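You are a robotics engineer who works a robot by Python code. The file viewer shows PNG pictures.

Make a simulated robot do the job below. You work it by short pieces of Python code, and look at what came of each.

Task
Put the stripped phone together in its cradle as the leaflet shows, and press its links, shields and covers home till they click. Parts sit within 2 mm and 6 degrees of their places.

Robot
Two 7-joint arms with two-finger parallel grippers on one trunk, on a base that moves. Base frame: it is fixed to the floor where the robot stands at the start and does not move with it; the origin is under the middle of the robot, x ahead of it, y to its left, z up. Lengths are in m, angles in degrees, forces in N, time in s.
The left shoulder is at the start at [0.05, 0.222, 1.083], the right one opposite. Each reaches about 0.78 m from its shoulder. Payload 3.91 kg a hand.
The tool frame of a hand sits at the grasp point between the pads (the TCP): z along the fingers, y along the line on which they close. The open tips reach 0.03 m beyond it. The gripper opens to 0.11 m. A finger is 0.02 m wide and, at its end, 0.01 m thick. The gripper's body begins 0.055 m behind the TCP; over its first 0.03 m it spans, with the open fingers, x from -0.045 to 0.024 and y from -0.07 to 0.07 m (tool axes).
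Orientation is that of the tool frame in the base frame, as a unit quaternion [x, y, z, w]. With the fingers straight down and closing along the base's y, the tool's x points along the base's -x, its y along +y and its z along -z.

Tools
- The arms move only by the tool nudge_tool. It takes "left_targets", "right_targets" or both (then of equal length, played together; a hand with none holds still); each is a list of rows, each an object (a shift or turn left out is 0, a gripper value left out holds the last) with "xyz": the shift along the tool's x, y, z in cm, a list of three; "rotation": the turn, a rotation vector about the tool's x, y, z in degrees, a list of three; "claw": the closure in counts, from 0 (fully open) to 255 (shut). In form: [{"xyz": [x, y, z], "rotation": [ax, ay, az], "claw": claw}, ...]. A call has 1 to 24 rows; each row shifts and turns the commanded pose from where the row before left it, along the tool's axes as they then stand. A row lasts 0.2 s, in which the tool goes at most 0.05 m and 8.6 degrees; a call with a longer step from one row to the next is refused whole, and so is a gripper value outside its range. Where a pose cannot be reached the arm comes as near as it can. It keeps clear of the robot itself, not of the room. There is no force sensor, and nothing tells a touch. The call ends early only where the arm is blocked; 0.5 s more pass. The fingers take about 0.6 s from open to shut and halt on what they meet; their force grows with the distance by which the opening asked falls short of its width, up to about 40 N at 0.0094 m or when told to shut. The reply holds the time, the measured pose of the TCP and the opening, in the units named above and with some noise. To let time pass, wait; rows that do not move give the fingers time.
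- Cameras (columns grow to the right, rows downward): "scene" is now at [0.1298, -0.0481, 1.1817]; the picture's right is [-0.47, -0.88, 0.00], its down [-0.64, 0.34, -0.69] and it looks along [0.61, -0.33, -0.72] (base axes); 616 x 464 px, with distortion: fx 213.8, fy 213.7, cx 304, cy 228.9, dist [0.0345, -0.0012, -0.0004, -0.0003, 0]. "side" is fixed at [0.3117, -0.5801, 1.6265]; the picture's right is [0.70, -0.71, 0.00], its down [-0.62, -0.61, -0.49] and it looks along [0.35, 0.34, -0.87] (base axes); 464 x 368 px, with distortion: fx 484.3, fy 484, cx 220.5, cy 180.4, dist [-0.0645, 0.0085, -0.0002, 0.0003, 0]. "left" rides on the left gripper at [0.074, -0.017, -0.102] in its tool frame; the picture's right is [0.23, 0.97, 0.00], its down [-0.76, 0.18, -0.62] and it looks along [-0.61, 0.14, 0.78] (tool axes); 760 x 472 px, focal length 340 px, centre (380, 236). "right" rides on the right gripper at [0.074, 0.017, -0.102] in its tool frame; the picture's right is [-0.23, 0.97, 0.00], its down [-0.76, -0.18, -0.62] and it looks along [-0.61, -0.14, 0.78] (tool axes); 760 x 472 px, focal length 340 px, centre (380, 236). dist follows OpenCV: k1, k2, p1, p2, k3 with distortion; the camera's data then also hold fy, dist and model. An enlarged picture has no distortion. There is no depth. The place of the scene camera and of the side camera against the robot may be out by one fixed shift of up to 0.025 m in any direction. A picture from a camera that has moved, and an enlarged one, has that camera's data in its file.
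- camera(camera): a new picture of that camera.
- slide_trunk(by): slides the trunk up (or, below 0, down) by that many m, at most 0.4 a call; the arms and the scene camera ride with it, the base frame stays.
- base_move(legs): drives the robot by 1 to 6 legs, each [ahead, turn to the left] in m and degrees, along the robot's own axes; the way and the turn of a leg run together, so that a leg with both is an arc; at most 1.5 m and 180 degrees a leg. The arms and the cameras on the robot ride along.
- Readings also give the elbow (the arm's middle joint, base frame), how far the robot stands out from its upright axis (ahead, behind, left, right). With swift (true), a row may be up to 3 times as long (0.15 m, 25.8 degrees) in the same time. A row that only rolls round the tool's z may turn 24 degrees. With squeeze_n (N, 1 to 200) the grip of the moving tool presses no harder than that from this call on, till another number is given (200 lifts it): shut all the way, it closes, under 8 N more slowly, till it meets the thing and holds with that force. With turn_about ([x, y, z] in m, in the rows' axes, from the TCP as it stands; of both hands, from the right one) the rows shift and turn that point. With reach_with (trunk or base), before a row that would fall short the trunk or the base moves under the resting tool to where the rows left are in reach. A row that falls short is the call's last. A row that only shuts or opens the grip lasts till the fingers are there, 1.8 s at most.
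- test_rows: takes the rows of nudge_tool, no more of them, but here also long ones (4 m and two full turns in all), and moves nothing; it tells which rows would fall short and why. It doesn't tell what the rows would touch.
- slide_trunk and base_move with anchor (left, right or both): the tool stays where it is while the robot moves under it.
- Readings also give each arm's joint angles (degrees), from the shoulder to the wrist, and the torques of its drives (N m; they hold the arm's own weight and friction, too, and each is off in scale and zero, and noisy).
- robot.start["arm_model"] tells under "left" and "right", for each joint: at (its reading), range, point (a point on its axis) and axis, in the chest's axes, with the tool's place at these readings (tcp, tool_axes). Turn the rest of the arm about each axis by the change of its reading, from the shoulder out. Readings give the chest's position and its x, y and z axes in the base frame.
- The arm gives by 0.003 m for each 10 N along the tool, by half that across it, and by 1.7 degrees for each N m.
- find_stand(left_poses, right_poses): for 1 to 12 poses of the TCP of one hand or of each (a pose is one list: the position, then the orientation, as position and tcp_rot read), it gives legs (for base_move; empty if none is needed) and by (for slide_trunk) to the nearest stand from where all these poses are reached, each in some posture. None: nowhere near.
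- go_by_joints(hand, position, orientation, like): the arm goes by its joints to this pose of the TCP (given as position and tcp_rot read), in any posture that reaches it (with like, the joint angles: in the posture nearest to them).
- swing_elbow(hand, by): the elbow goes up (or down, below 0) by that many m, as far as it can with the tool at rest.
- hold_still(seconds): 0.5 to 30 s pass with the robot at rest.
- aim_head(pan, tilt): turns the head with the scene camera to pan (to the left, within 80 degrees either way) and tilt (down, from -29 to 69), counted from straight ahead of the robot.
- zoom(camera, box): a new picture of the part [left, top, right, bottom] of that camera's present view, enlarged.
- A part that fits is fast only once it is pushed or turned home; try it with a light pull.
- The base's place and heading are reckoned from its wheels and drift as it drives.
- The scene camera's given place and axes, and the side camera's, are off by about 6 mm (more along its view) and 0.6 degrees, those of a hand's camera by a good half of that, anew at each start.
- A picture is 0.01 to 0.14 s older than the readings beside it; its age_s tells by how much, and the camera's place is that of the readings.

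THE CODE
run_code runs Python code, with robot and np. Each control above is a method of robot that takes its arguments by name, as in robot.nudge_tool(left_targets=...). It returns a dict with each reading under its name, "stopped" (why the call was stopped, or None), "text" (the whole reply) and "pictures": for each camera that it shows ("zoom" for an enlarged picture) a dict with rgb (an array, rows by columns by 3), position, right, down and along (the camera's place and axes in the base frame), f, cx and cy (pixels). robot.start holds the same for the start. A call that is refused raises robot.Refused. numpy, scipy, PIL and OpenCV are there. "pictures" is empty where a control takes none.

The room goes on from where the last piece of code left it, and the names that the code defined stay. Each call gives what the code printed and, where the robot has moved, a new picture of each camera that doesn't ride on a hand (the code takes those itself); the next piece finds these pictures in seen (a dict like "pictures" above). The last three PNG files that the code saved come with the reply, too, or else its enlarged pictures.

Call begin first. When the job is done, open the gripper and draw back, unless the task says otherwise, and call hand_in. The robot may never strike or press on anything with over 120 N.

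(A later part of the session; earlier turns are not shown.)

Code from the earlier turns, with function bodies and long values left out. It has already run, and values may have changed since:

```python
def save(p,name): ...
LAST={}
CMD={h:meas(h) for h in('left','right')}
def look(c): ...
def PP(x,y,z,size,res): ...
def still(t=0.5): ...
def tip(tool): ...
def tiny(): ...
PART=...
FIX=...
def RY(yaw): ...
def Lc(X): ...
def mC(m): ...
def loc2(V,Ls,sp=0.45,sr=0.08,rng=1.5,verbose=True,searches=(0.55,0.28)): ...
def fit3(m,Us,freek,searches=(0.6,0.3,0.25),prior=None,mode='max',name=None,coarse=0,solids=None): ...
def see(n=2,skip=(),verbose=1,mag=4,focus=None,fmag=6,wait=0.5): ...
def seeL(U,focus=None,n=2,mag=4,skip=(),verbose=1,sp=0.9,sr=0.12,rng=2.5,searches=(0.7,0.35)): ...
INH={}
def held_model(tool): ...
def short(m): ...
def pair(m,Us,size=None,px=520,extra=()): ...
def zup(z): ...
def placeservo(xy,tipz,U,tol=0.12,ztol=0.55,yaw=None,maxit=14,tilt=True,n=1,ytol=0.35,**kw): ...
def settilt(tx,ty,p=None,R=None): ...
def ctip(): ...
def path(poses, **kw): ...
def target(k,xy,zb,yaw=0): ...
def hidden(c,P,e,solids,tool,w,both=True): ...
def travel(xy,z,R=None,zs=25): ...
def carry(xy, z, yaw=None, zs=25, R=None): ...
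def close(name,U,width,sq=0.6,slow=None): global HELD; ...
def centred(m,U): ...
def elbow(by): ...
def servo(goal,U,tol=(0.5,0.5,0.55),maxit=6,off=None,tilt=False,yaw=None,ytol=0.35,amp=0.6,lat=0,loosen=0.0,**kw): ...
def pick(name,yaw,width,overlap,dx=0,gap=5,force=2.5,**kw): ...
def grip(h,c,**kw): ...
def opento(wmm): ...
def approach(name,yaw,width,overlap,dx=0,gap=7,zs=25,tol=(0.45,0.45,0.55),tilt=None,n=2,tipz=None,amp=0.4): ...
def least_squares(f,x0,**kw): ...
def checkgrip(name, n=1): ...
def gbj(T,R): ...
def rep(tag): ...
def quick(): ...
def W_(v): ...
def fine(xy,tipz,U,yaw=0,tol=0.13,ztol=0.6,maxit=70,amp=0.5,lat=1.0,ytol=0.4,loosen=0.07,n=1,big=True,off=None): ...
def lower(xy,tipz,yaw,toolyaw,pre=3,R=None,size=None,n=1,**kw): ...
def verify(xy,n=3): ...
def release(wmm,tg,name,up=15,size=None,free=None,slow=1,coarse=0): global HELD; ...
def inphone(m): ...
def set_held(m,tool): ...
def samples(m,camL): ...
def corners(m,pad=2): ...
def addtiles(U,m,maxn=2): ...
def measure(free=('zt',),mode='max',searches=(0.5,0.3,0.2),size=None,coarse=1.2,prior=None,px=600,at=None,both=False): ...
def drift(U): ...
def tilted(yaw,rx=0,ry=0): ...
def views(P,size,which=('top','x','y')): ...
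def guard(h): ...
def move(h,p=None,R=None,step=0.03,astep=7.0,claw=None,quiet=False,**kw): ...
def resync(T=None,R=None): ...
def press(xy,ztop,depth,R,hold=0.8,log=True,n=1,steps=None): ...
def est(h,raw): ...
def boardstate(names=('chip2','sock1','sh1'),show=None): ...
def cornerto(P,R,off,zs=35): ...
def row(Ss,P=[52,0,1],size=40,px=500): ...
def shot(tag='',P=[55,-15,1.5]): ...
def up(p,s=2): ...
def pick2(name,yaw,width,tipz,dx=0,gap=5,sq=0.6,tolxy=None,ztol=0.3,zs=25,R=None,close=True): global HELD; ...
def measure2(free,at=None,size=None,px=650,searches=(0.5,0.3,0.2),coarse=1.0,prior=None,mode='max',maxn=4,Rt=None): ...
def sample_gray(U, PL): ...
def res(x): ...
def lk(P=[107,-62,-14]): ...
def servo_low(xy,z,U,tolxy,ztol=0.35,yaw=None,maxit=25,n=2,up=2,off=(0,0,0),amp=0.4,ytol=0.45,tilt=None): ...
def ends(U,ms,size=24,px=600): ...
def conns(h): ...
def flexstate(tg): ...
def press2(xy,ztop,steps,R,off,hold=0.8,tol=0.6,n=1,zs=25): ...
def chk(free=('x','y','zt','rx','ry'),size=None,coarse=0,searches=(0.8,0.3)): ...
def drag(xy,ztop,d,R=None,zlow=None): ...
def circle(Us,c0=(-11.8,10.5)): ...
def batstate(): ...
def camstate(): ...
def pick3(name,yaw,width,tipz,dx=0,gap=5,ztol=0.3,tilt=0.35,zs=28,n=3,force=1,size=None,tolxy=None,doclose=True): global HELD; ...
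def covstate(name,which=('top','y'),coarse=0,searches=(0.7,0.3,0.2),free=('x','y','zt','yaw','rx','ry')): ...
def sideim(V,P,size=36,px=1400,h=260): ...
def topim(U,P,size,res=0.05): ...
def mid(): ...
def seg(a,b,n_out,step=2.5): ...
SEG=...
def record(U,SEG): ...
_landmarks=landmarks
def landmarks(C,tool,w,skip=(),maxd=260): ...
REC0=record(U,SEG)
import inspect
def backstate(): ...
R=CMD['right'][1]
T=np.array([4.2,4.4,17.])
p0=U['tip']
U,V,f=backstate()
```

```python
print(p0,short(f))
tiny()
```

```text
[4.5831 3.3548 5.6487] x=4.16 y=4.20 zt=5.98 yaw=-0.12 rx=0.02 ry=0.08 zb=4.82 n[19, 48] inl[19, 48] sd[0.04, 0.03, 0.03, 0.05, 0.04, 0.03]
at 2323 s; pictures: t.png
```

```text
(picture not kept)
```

```python
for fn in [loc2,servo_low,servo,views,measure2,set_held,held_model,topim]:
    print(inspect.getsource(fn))
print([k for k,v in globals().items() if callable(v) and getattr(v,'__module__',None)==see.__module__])
tiny()
```

```text
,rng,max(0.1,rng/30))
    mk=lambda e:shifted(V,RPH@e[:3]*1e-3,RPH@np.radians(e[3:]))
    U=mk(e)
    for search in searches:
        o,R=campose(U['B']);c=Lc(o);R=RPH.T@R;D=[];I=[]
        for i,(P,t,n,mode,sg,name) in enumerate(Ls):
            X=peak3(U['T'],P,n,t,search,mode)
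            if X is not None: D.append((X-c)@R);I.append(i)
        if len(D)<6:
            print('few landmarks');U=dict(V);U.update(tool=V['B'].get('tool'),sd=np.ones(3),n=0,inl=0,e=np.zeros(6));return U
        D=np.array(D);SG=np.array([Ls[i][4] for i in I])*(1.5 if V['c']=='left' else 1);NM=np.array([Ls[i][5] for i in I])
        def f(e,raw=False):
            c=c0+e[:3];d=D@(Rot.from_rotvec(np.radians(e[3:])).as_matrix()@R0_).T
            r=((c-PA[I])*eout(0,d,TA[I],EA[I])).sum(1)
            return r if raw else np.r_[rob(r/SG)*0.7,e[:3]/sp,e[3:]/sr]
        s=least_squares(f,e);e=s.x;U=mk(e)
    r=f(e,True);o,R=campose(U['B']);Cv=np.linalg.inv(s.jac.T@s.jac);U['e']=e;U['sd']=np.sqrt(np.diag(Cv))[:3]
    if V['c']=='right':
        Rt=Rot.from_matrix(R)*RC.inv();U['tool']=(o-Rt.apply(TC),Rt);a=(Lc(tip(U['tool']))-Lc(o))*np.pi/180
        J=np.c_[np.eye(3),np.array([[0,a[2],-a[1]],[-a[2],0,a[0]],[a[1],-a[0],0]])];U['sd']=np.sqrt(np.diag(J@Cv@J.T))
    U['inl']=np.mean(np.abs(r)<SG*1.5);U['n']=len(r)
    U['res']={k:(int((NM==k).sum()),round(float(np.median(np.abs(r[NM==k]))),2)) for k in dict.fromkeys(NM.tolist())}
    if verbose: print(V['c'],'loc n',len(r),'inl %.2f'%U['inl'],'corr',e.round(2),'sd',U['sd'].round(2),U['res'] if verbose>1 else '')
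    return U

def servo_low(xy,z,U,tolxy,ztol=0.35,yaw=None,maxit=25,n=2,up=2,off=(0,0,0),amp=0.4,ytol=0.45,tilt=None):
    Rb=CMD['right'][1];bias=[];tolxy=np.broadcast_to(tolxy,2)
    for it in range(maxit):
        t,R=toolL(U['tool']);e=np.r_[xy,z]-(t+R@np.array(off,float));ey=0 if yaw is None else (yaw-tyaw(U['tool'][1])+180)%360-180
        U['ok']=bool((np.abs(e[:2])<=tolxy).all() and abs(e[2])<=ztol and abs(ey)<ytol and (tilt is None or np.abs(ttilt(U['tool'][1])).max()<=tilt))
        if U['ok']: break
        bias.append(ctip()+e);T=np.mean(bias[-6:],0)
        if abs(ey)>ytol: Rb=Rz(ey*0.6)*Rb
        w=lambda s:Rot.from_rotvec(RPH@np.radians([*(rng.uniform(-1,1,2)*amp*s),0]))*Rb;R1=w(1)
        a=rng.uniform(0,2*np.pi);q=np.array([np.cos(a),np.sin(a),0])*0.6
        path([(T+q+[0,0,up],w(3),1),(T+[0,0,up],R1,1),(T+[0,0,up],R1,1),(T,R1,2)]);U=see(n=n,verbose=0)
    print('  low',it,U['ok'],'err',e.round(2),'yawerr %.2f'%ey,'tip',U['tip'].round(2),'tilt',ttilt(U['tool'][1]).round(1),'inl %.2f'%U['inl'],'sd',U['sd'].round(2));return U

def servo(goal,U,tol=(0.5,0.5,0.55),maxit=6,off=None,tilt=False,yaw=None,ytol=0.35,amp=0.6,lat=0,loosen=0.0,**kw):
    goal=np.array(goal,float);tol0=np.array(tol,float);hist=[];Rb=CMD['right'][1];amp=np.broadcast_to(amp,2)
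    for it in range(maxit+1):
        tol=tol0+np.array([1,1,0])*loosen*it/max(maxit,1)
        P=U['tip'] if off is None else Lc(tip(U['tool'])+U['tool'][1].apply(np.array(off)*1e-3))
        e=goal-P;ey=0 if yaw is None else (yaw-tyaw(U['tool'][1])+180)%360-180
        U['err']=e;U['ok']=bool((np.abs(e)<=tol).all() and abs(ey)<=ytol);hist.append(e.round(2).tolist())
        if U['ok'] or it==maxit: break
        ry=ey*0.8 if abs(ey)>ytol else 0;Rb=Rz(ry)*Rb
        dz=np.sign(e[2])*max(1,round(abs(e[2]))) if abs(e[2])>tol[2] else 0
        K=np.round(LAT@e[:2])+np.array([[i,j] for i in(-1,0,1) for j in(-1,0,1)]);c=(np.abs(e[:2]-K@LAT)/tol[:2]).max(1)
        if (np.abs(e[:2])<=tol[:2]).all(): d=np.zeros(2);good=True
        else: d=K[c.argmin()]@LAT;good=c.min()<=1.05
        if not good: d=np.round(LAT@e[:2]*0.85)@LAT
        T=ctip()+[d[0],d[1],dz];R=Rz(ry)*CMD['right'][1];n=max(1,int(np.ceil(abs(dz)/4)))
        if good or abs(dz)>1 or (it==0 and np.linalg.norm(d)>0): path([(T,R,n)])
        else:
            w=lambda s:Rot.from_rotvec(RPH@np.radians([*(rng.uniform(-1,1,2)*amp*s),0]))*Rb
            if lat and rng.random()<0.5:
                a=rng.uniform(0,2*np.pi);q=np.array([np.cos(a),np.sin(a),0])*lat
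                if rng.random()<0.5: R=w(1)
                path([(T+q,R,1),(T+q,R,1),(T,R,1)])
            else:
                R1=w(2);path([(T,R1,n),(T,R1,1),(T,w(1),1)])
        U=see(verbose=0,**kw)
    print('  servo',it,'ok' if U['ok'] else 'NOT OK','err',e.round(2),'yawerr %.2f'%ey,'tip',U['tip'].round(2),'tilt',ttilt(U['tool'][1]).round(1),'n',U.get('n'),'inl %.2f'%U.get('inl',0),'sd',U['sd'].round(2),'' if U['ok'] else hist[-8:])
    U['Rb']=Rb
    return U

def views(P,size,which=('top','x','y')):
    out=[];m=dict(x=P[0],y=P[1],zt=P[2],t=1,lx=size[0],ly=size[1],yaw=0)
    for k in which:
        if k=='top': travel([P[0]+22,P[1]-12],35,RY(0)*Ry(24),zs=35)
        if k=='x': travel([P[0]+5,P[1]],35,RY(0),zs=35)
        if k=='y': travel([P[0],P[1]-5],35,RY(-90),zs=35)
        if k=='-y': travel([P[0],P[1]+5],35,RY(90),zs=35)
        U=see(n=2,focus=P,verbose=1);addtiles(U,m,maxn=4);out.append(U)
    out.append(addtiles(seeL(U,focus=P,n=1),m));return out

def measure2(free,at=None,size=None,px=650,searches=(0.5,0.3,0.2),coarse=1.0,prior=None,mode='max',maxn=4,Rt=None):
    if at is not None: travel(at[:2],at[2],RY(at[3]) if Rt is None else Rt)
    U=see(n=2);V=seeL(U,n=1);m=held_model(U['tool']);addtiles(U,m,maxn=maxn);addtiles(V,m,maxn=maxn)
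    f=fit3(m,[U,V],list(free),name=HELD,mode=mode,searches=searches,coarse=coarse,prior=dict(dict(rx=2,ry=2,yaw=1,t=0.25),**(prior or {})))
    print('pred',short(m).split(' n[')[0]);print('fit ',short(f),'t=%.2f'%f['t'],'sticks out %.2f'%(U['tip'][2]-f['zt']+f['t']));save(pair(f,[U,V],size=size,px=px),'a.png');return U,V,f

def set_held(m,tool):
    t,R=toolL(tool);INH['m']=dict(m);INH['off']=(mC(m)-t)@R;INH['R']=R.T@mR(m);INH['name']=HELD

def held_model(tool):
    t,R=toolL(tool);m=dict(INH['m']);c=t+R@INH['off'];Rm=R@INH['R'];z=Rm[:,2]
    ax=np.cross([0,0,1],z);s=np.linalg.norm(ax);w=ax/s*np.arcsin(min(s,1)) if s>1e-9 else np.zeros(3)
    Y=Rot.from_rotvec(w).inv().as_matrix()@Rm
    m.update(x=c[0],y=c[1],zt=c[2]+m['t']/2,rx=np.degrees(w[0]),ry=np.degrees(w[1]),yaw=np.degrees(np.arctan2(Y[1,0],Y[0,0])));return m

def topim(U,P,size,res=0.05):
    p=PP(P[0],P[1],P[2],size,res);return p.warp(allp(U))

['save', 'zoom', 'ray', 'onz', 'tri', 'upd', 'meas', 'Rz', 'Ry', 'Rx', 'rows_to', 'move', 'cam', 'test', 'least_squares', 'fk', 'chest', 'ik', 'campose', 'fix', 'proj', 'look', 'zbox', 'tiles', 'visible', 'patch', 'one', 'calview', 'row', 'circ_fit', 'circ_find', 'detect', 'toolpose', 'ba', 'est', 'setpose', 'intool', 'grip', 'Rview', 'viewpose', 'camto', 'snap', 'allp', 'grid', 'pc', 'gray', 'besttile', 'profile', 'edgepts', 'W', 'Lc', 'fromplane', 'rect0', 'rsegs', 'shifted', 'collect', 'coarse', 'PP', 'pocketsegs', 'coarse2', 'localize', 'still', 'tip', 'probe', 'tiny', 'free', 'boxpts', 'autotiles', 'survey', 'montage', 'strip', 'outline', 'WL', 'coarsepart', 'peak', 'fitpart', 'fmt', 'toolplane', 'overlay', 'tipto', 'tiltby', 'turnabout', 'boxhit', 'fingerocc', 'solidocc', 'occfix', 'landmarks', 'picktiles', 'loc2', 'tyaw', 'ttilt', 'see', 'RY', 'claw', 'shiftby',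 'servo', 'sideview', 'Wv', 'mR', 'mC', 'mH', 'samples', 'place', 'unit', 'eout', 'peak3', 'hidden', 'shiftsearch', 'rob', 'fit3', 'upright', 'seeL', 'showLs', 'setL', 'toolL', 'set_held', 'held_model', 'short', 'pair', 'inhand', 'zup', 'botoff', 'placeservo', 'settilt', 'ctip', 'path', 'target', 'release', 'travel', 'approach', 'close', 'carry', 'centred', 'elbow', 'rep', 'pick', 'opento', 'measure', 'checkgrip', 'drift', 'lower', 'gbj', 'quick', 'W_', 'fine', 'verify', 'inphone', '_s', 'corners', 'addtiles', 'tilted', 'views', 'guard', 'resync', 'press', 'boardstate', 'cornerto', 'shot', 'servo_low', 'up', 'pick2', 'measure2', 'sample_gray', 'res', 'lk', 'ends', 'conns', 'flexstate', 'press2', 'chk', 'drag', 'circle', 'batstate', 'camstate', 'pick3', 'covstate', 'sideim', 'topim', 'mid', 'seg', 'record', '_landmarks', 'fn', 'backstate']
at 2323 s; pictures: t.png
```

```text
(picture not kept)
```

```python
PART['back'].update(x=4.16,y=4.20,zt=6.0,yaw=-0.1)
opento(40)
Us=views([59,28.2,6.0],(36,20),which=('top','x','y'))
hA=dict(x=67.95,y=28.2,yaw=0,r=6.05,zt=6.0,t=0)
hB=dict(x=49.95,y=28.2,yaw=0,r=5.05,zt=6.0,t=0)
ims=[topim(U,[59,28.2,6.0],(44,28),0.06) for U in Us[:3]]
print([np.array(i).shape for i in ims])
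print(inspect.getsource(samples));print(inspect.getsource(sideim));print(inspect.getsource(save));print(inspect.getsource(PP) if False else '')
save(np.concatenate([np.array(i) for i in ims],1),'a.png')
save(pair(PART['back'],[Us[3]],px=1400),'b.png')
```

```text
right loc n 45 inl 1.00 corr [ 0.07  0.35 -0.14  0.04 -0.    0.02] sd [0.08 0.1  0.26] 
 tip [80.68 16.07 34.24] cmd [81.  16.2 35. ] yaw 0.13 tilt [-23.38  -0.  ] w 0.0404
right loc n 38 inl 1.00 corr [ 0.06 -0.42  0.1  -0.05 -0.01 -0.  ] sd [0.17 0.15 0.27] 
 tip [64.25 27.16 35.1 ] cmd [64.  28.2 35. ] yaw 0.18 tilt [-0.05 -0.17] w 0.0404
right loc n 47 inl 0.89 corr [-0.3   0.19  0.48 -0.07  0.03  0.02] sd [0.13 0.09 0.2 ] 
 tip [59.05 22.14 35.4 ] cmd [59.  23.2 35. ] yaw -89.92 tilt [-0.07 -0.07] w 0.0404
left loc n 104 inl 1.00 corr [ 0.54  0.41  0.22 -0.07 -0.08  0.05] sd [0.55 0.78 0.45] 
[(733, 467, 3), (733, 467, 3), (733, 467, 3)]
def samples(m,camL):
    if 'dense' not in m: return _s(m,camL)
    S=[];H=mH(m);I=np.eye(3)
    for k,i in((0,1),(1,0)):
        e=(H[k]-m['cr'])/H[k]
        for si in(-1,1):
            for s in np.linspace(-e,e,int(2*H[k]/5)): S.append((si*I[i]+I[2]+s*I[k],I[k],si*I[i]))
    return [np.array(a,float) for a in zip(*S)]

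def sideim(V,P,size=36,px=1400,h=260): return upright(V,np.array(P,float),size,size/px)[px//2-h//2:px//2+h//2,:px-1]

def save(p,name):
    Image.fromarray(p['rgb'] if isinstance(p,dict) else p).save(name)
at 2331 s; pictures: scene, side, a.png, b.png
```

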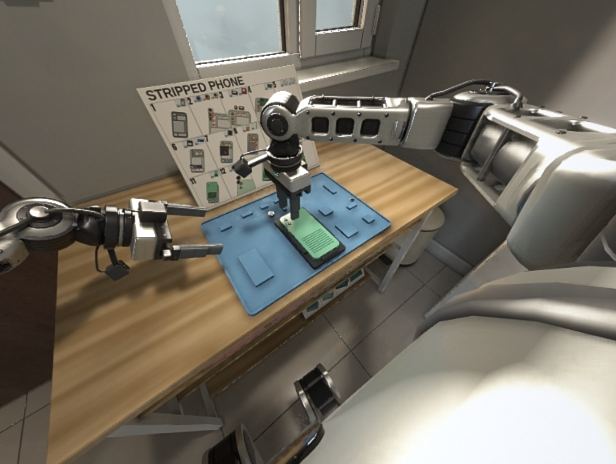

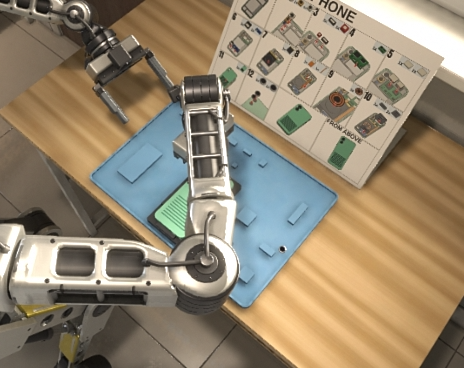

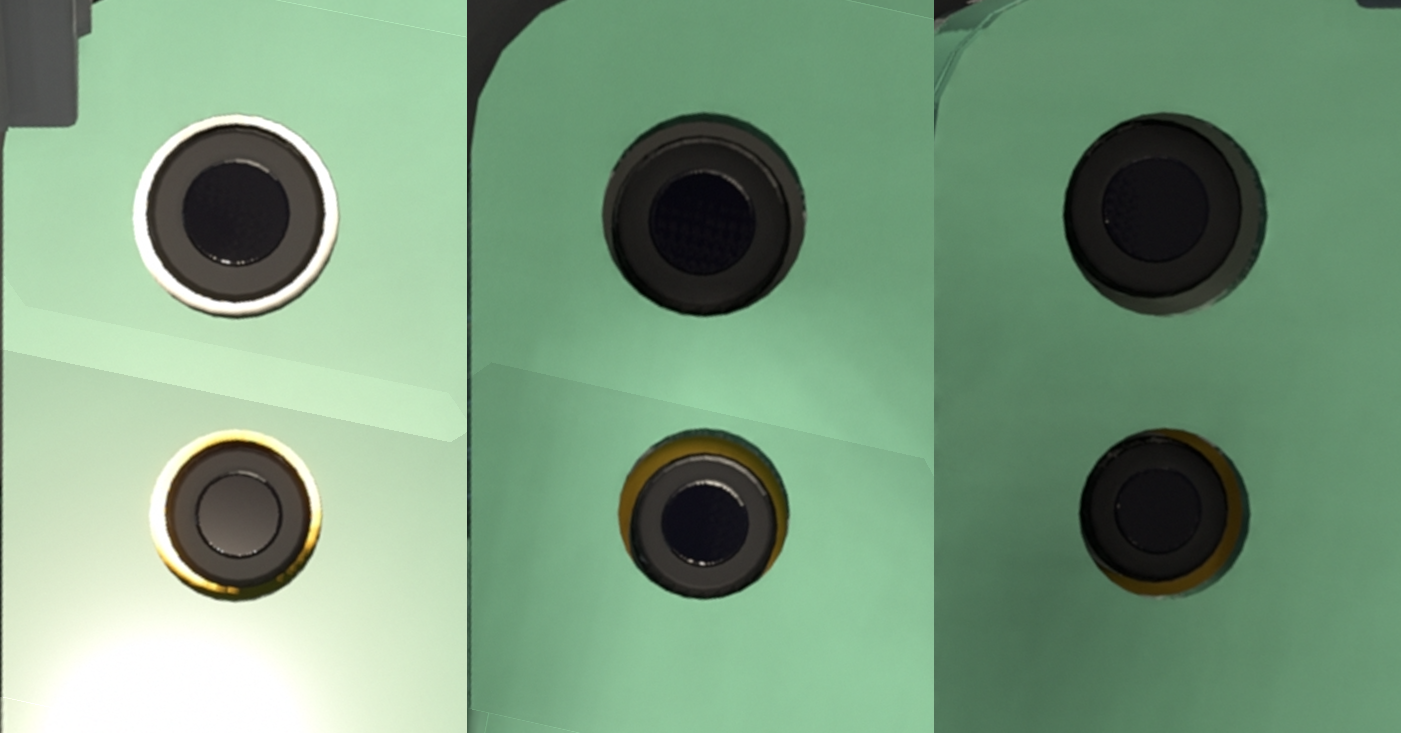

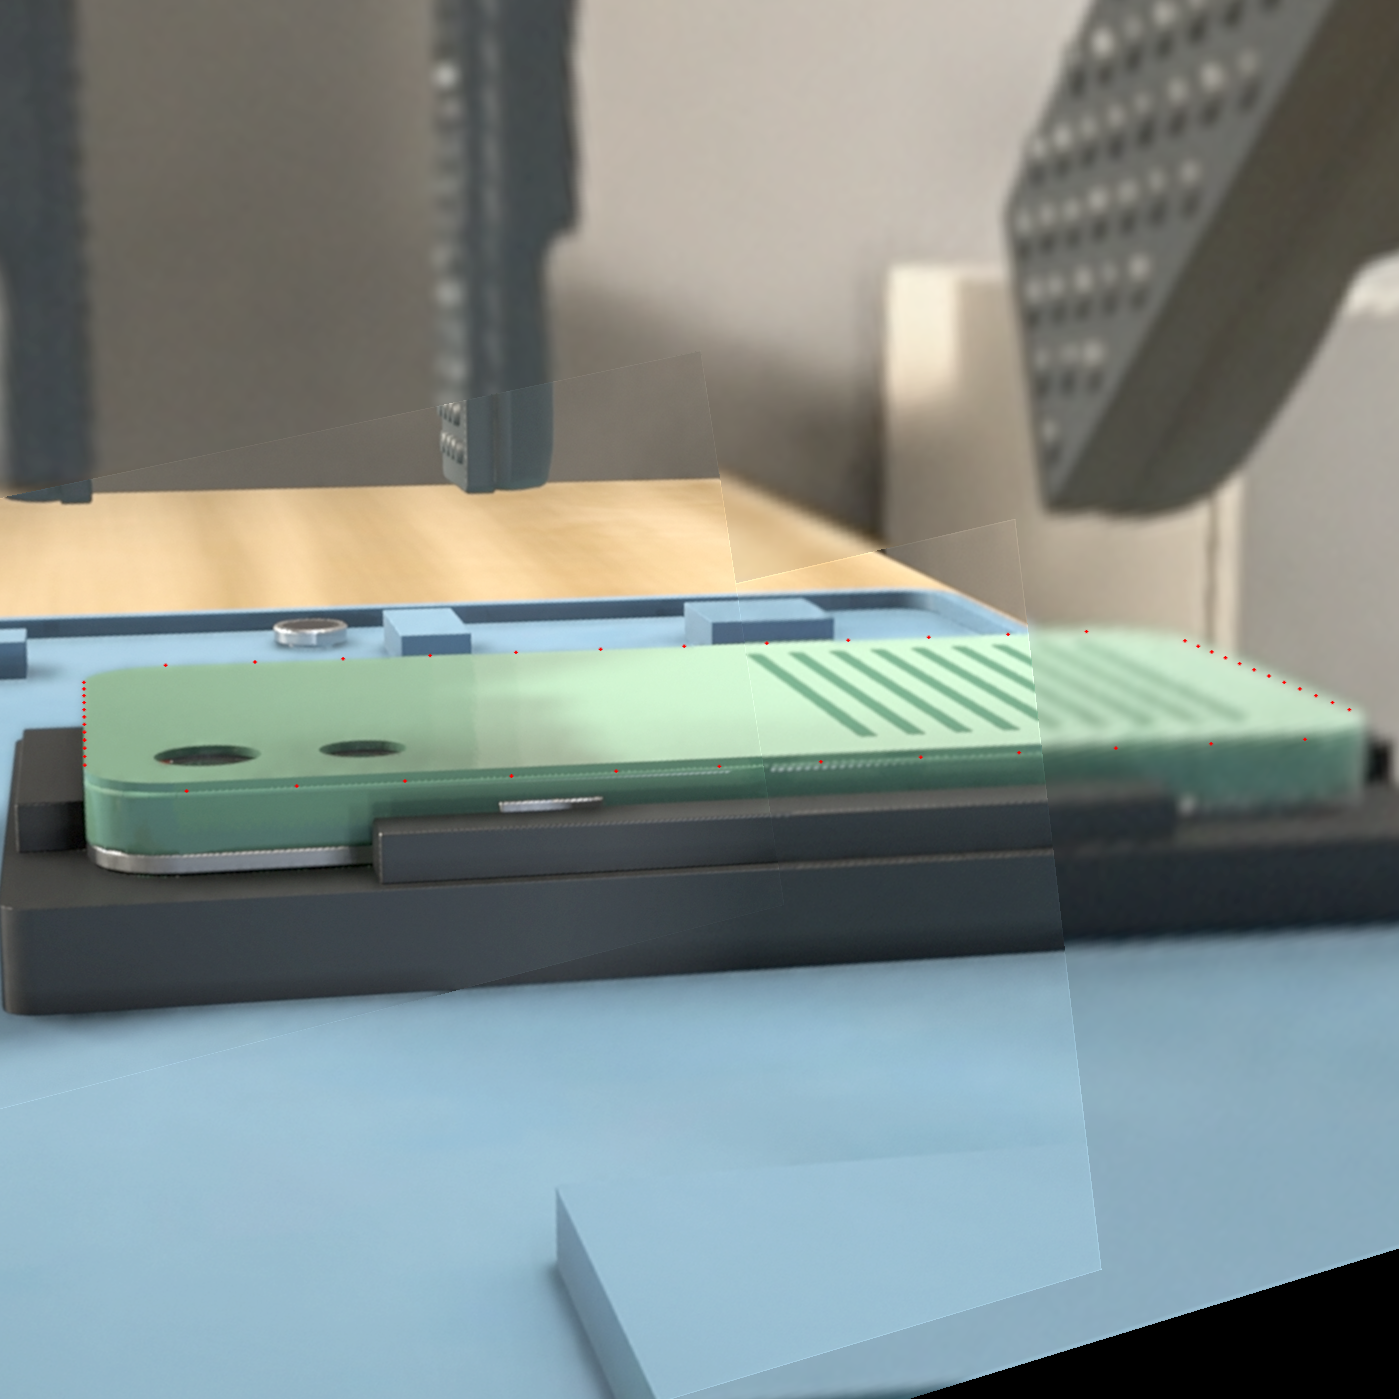

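```python
hA=fit3(dict(hA,x=68.06,y=28.03,r=6.1),Us[:3],['x','y','r'],name='back',searches=(0.3,0.2),solids=[]);print(short(hA),hA['r'])
hB=fit3(dict(hB,x=50.09,y=28.05,r=5.1),Us[:3],['x','y','r'],name='back',searches=(0.3,0.2),solids=[]);print(short(hB),hB['r'])
U=Us[2]
ims=[]
for k in ('ringA','ringB'):
    m=PART[k];V=seeL(U,focus=mC(m),n=1,verbose=0);ims.append(sideim(V,mC(m),size=30,px=1200,h=480))
save(np.concatenate(ims,0),'a.png')
```

```text
x=68.08 y=28.02 zt=6.00 yaw=0.00 zb=6.00 n[28, 28, 21] inl[20, 28, 7] sd[0.03, 0.03, 0.02] 6.064418454231237
x=50.12 y=28.03 zt=6.00 yaw=0.00 zb=6.00 n[28, 28, 15] inl[27, 28, 6] sd[0.03, 0.03, 0.02] 5.111776495261547
at 2331 s; pictures: a.png
```

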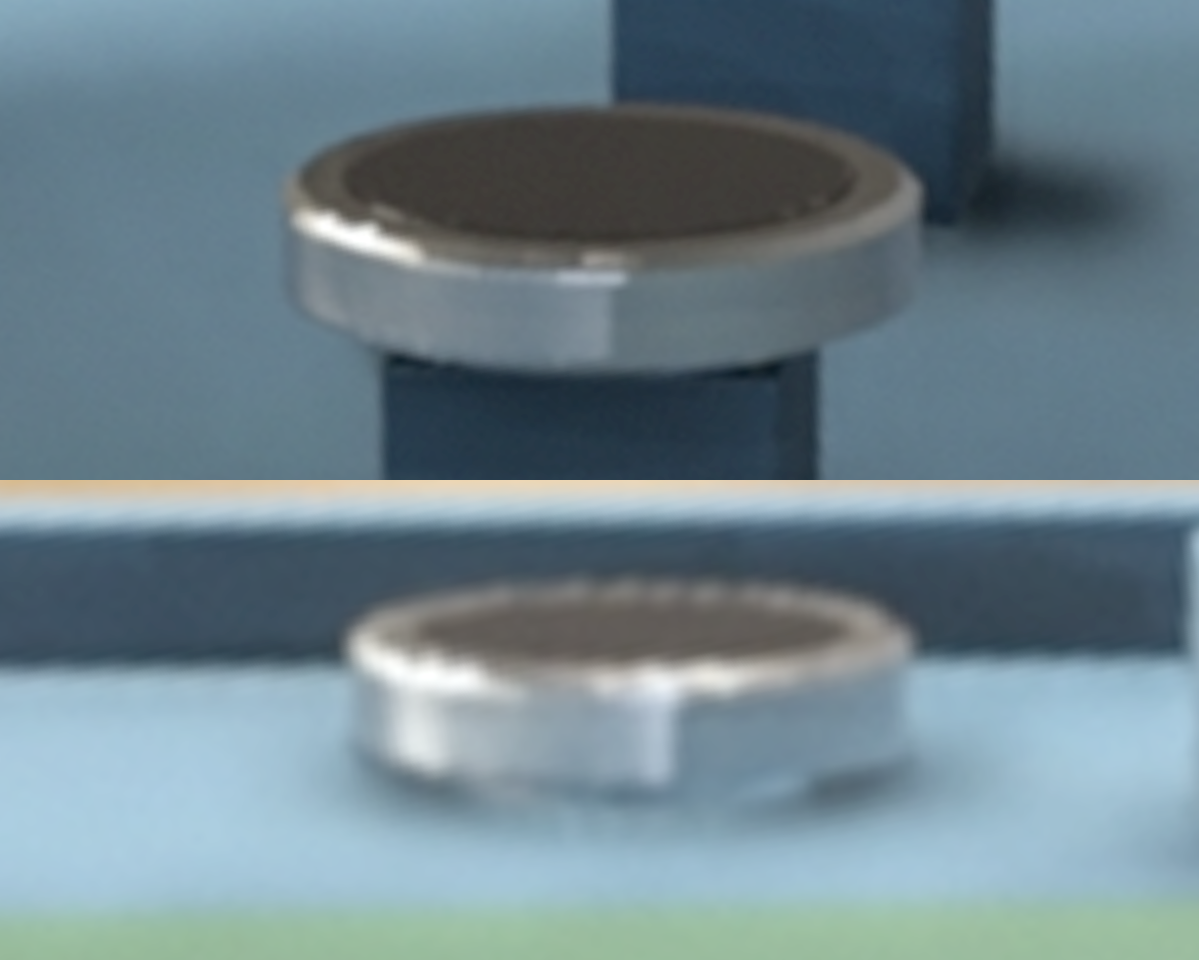

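```python
FIX_OLD=dict(FIX)
FIX.pop('walli');FIX.pop('wallo')
hA['b']=0;hB['b']=0
FIX['holeA']=hA;FIX['holeB']=hB
bk=fit3(dict(PART['back'],dense=2.5,t=0),Us[:3],['x','y','yaw'],name='back',searches=(0.4,0.25),solids=[]);print(short(bk))
PART['back'].update(sg=0.1)
PART['ringA'].update(r=7.85,t=2.7,zt=-6.55)
zup(35);opento(24)
travel([121.86,42.39],12,RY(0),zs=35);U=see(n=3,verbose=2,focus=mC(PART['ringA']))
m=PART['ringA'];addtiles(U,m);V=seeL(U,focus=mC(m),n=1)
f=fit3(m,[U,V],['x','y','zt'],name='ringA',searches=(0.8,0.4,0.25));print(short(f))
save(pair(f,[U,V],size=45,px=700),'a.png')
```

```text
x=4.17 y=4.23 zt=6.00 yaw=-0.17 rx=0.00 ry=0.00 zb=6.00 n[47, 38, 53] inl[46, 34, 19] sd[0.02, 0.02, 0.03]
right loc n 122 inl 0.84 corr [-0.8   0.06  0.22  0.05  0.02  0.02] sd [0.04 0.05 0.13] {'crR': (3, 0.06), 'crT': (17, 0.03), 'holeA': (28, 0.05), 'holeB': (23, 0.04), 'back': (17, 0.12), 'ringA': (34, 0.11)}
 tip [121.3   43.25  11.93] cmd [121.86  42.39  12.  ] yaw 0.17 tilt [-0.24  0.09] w 0.0245
left loc n 103 inl 0.94 corr [ 0.28 -0.19 -0.1  -0.11 -0.09  0.09] sd [0.46 0.42 0.34] 
x=121.60 y=42.26 zt=-6.44 yaw=0.00 zb=-9.14 n[34, 31] inl[23, 20] sd[0.04, 0.04, 0.04]
at 2336 s; pictures: scene, side, a.png
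```

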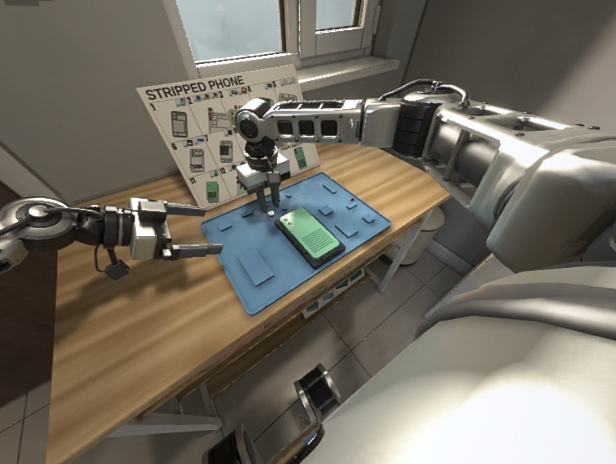

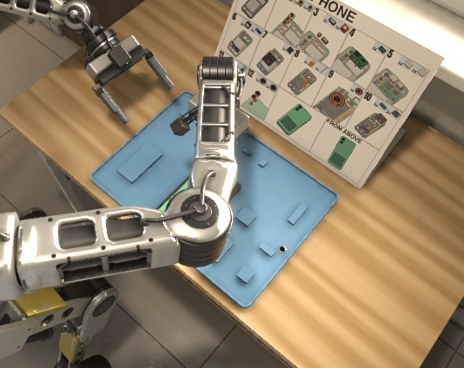

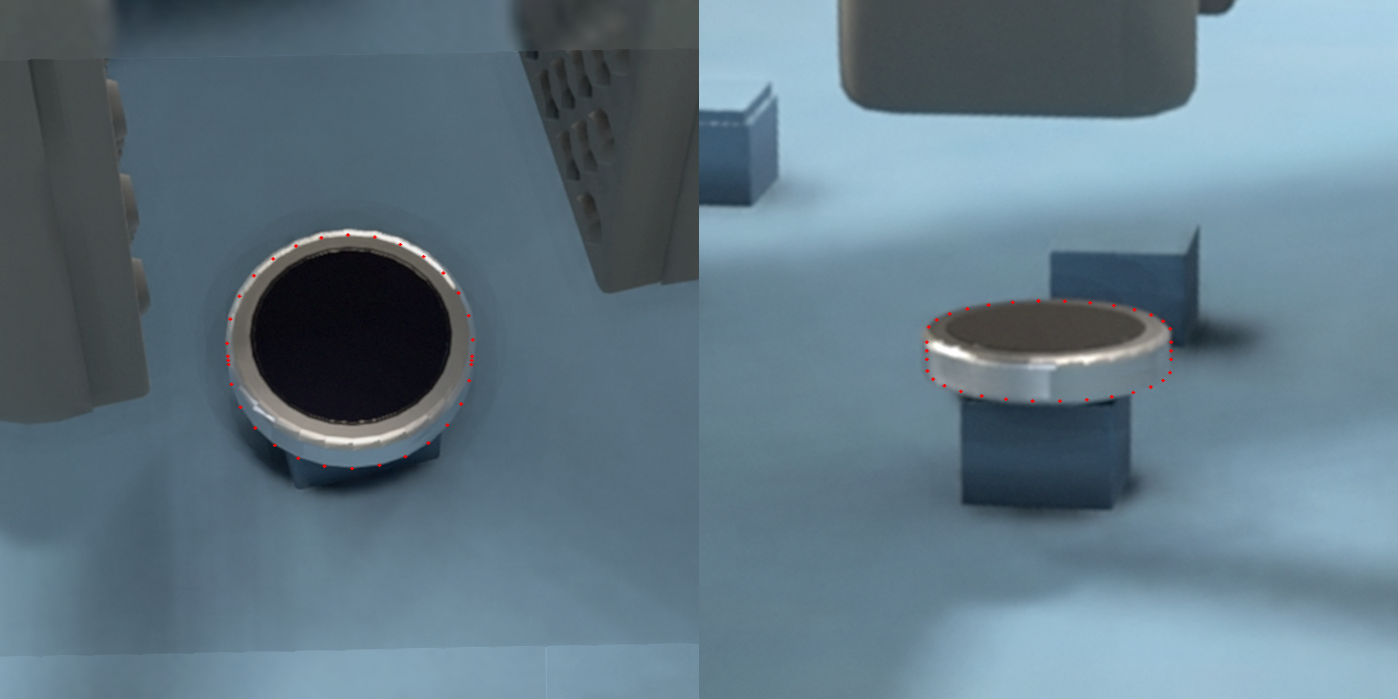

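```python
PART['ringA'].update(x=121.62,y=42.26,zt=-6.45,r=7.8)
U=pick3('ringA',0,16,-10.3,gap=4.5,ztol=0.35,zs=12,n=3,force=1,doclose=False)
m=PART['ringA'];V=seeL(U,focus=mC(m),n=1,verbose=0);save(pair(m,[U,V],size=45,px=700),'a.png');print(U['ok'],LAST['right_width'])
```

```text
right loc n 111 inl 0.84 corr [-1.13  0.05  0.95 -0.02  0.02 -0.02] sd [0.04 0.05 0.14] 
 tip [122.41  42.63   1.34] cmd [121.62  42.26   1.55] yaw 0.18 tilt [-0.3  -0.03] w 0.0205
  servo 2 ok err [0.01 0.57 0.03] yawerr -0.13 tip [121.61  41.69  -3.98] tilt [-0.2  0. ] n 116 inl 0.89 sd [0.04 0.05 0.13] 
  low 3 True err [0.56 0.2  0.09] yawerr -0.22 tip [121.06  42.06 -10.39] tilt [-0.2 -0.2] inl 0.91 sd [0.04 0.05 0.11]
True 0.0205
at 2346 s; pictures: scene, side, t.png, a.png
```

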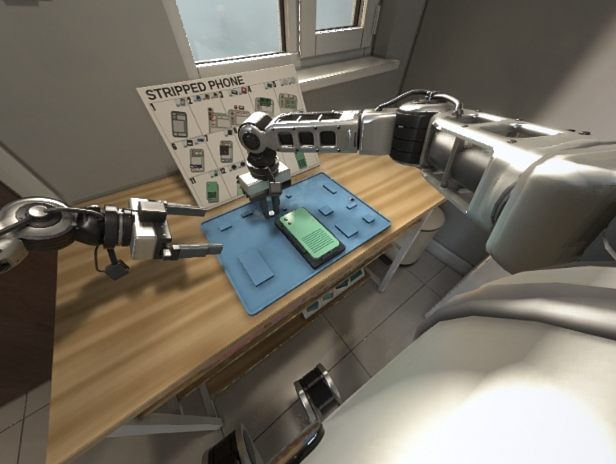

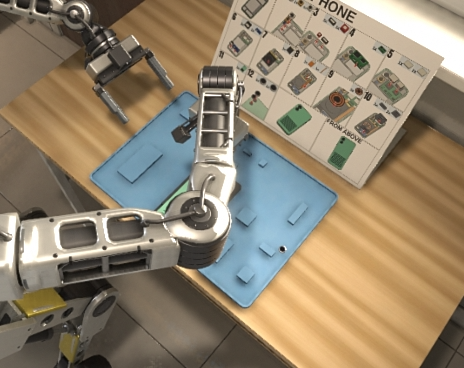

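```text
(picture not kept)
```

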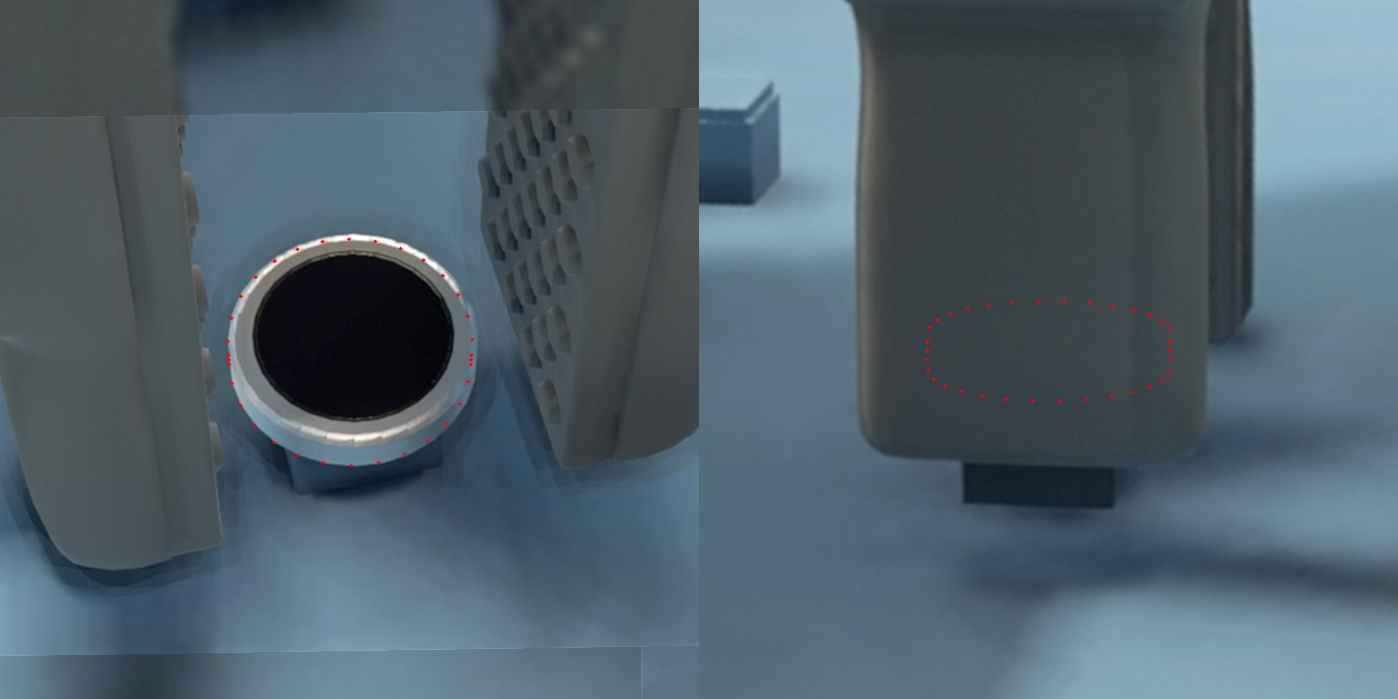

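```python
grip('right',255,squeeze_n=1);still(0.8)
U=see(n=3,skip=('ringA',));HELD='ringA';set_held(centred(PART['ringA'],U),U['tool']);print('w',LAST['right_width'],'off',INH['off'].round(2))
a=pair(held_model(U['tool']),[U],size=40,px=700)
if LAST['right_width']>0.013:
    grip('right',255,squeeze_n=2);still(0.4)
    path([(ctip()+[0,0,2],CMD['right'][1],3),(ctip()+[0,0,8],CMD['right'][1],3)])
    U=see(n=3);h=held_model(U['tool']);f=fit3(h,[U],['x','y'],name='ringA',searches=(0.8,0.4,0.25));print(short(h),'|',short(f),LAST['right_width'])
    a=np.concatenate([a,pair(f,[U],size=40,px=700)],1)
save(a,'a.png')
```

```text
right loc n 95 inl 0.91 corr [-0.19 -0.62  0.04 -0.01 -0.02  0.04] sd [0.04 0.08 0.15] 
 tip [121.05  42.08 -10.47] cmd [121.05  42.29 -10.7 ] yaw 0.22 tilt [-0.22 -0.22] w 0.0153
w 0.0153 off [-0.56 -0.05 -2.67]
Traceback (most recent call last):
  File "code217", line 5, in <module>
    grip('right',255,squeeze_n=2);still(0.4)
                                  ~~~~~^^^^^
  File "code25", line 39, in still
    def still(t=0.5): return upd(robot.hold_still(seconds=t))
                                 ~~~~~~~~~~~~~~~~^^^^^^^^^^^
Refused: 0.4 is not a number from 0.5 to 30
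at 2349 s; pictures: scene, side, 8393_zoom.png, 8394_zoom.png, 8395_zoom.png
```

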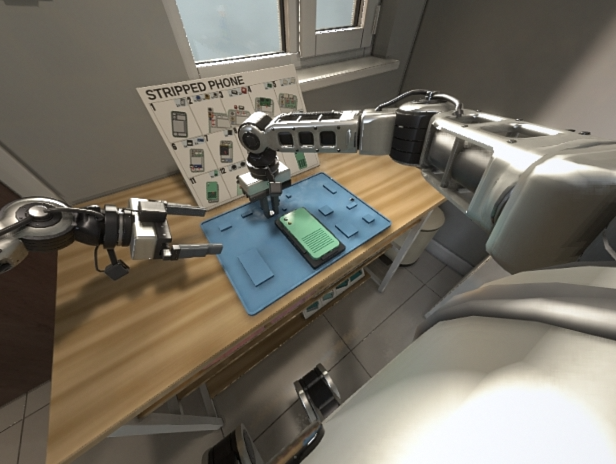

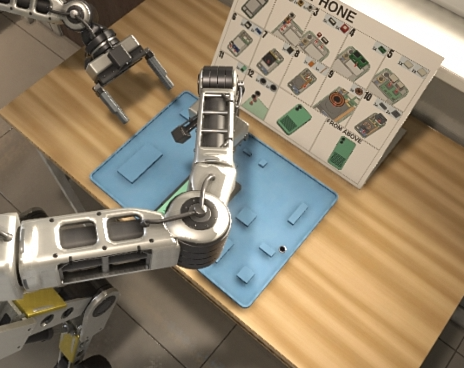

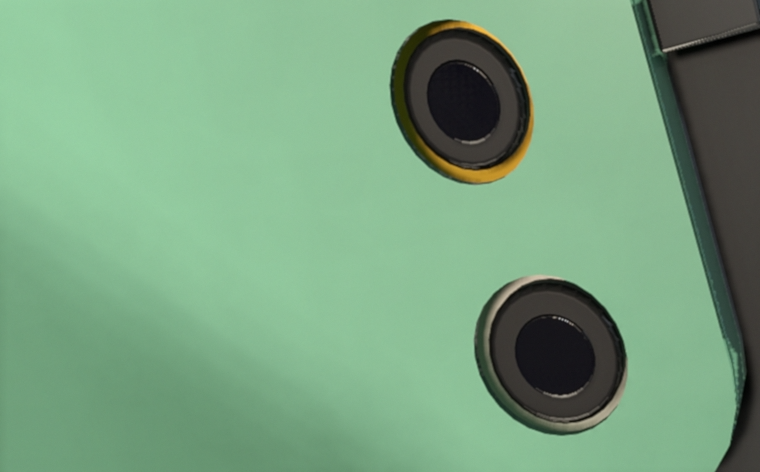

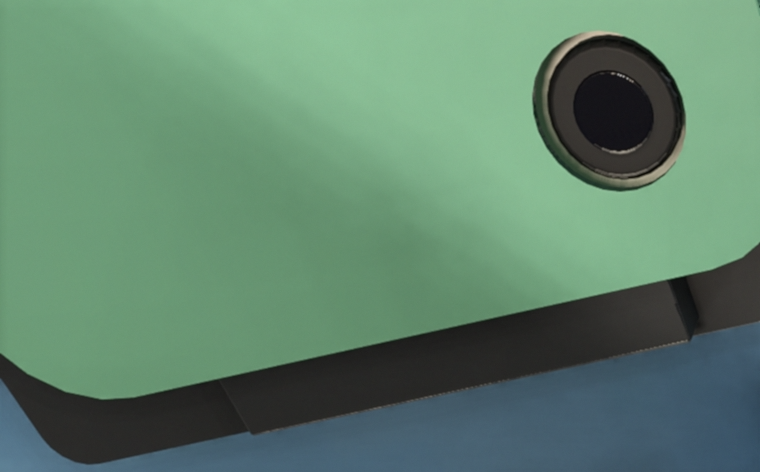

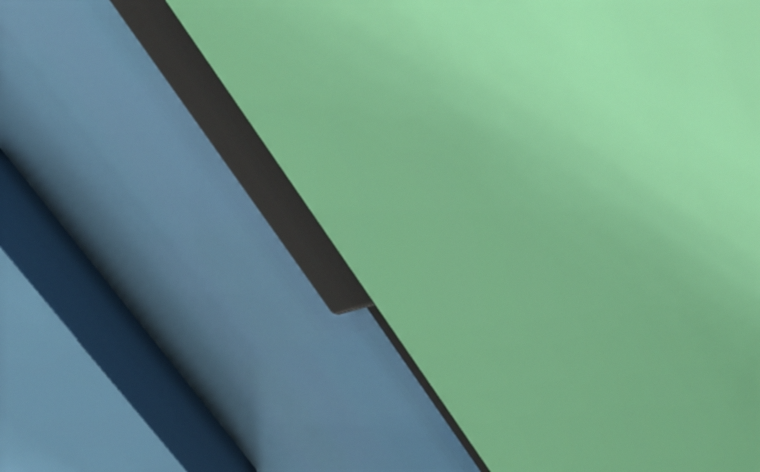

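```python
still(0.5)
path([(ctip()+[0,0,2],CMD['right'][1],3),(ctip()+[0,0,8],CMD['right'][1],3)])
U=see(n=3);h=held_model(U['tool']);f=fit3(h,[U],['x','y'],name='ringA',searches=(0.8,0.4,0.25));print(short(h),'|',short(f),LAST['right_width'])
a=np.concatenate([a,pair(f,[U],size=40,px=700)],1)
save(a,'a.png')
```

```text
right loc n 82 inl 0.90 corr [-0.35 -0.76  0.17 -0.03  0.01  0.02] sd [0.05 0.08 0.19] 
 tip [121.45  41.3   -2.24] cmd [121.05  42.29  -2.7 ] yaw 0.19 tilt [-0.23 -0.24] w 0.0153
x=122.02 y=41.26 zt=1.77 yaw=-0.03 rx=-0.02 ry=0.01 zb=-0.93 n[32, 7, 33, 32, 34, 34] inl[23, 7, 25, 29, 16, 22] sd[0.02, 0.02, 0.06, 0.09, 0.02] | x=122.05 y=41.21 zt=1.77 yaw=-0.03 rx=-0.02 ry=0.01 zb=-0.93 n[21] inl[16] sd[0.04, 0.06] 0.0153
at 2351 s; pictures: scene, side, a.png
```

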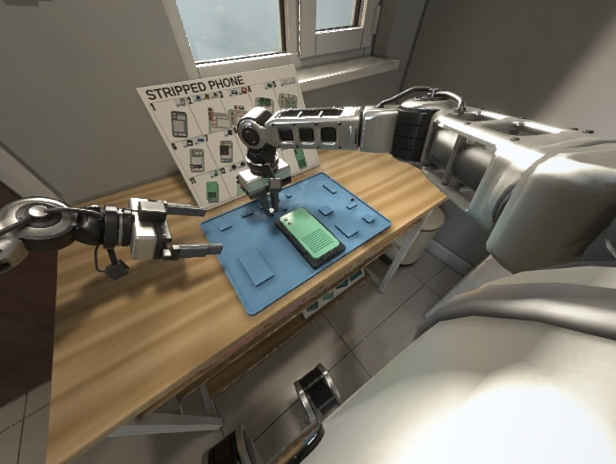

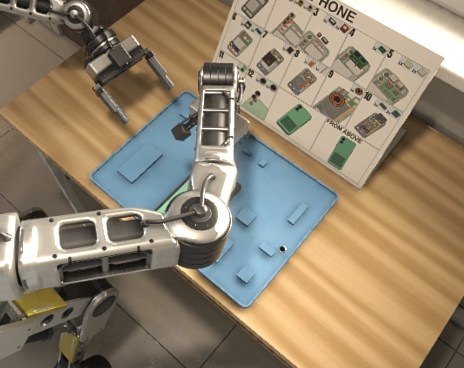

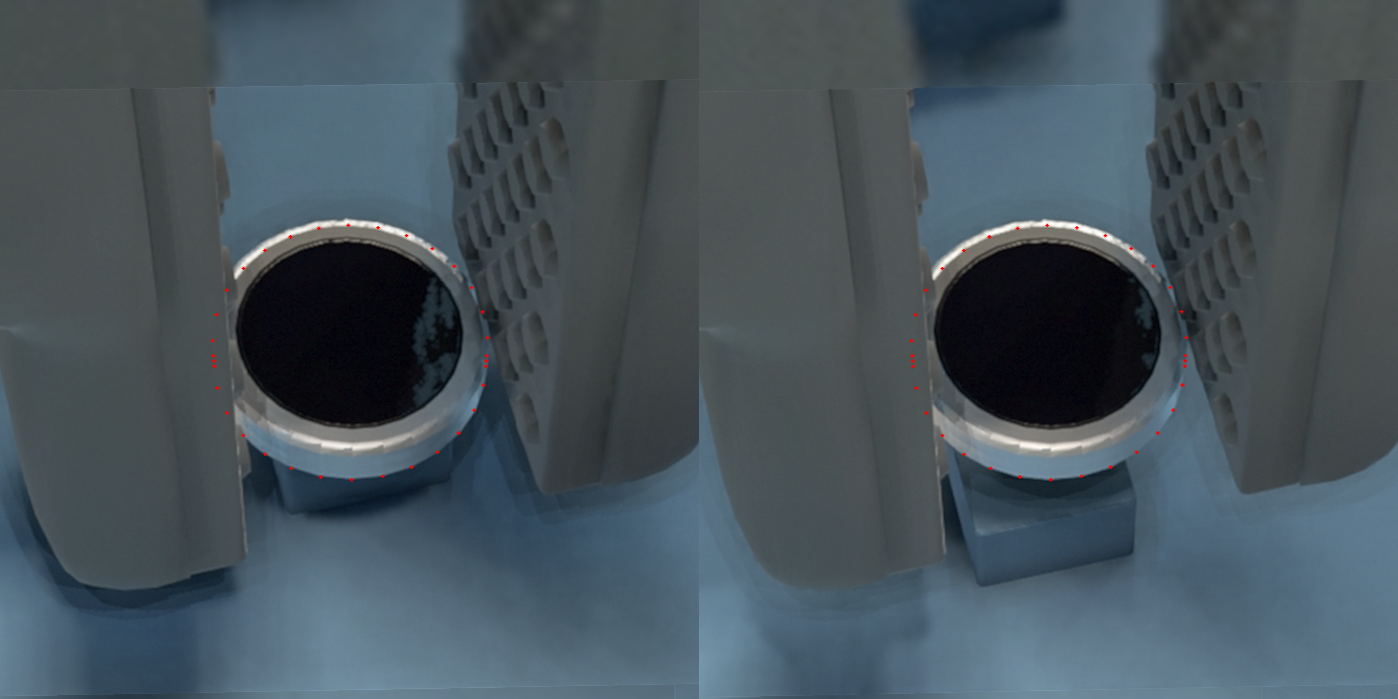

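```python
zup(22)
HA=np.array([68.08,28.03]);HB=np.array([50.11,28.04])
carry(HA,14,0)
U=see(n=3,verbose=2)
U=placeservo(HA,10,U,tol=0.6,ztol=0.7,yaw=None,n=3,maxit=3)
h=held_model(U['tool']);f=fit3(h,[U],['x','y'],name='ringA',searches=(0.8,0.4,0.25));print(short(h).split(' n[')[0],'|',short(f),LAST['right_width'],U['res'])
V=seeL(U,focus=mC(h),n=1)
save(pair(f,[U,V],size=60,px=700),'a.png')
```

```text
right loc n 64 inl 0.98 corr [-0.1  -0.51  0.26 -0.05  0.01 -0.01] sd [0.08 0.05 0.16] {'crR': (10, 0.01), 'crT': (5, 0.04), 'holeA': (9, 0.02), 'holeB': (28, 0.01), 'back': (12, 0.01)}
 tip [67.32 27.9  15.3 ] cmd [67.52 28.08 14.  ] yaw 0.18 tilt [-0.21 -0.16] w 0.0153
  servo 1 ok err [ 0.08 -0.09 -0.35] yawerr 0.00 tip [67.43 28.16 10.35] tilt [-0.2 -0.2] n 53 inl 0.96 sd [0.08 0.05 0.17] 
x=68.00 y=28.12 zt=14.37 yaw=-0.04 rx=0.06 ry=-0.02 zb=11.67 | x=67.99 y=28.06 zt=14.37 yaw=-0.04 rx=0.06 ry=-0.02 zb=11.67 n[21] inl[19] sd[0.04, 0.05] 0.0153 {'crR': (8, 0.02), 'crT': (5, 0.04), 'holeA': (1, 0.05), 'holeB': (28, 0.01), 'back': (11, 0.02)}
left loc n 69 inl 1.00 corr [ 0.27 -0.32  0.02 -0.09 -0.12  0.08] sd [0.47 0.48 0.38]
at 2356 s; pictures: scene, side, a.png
```

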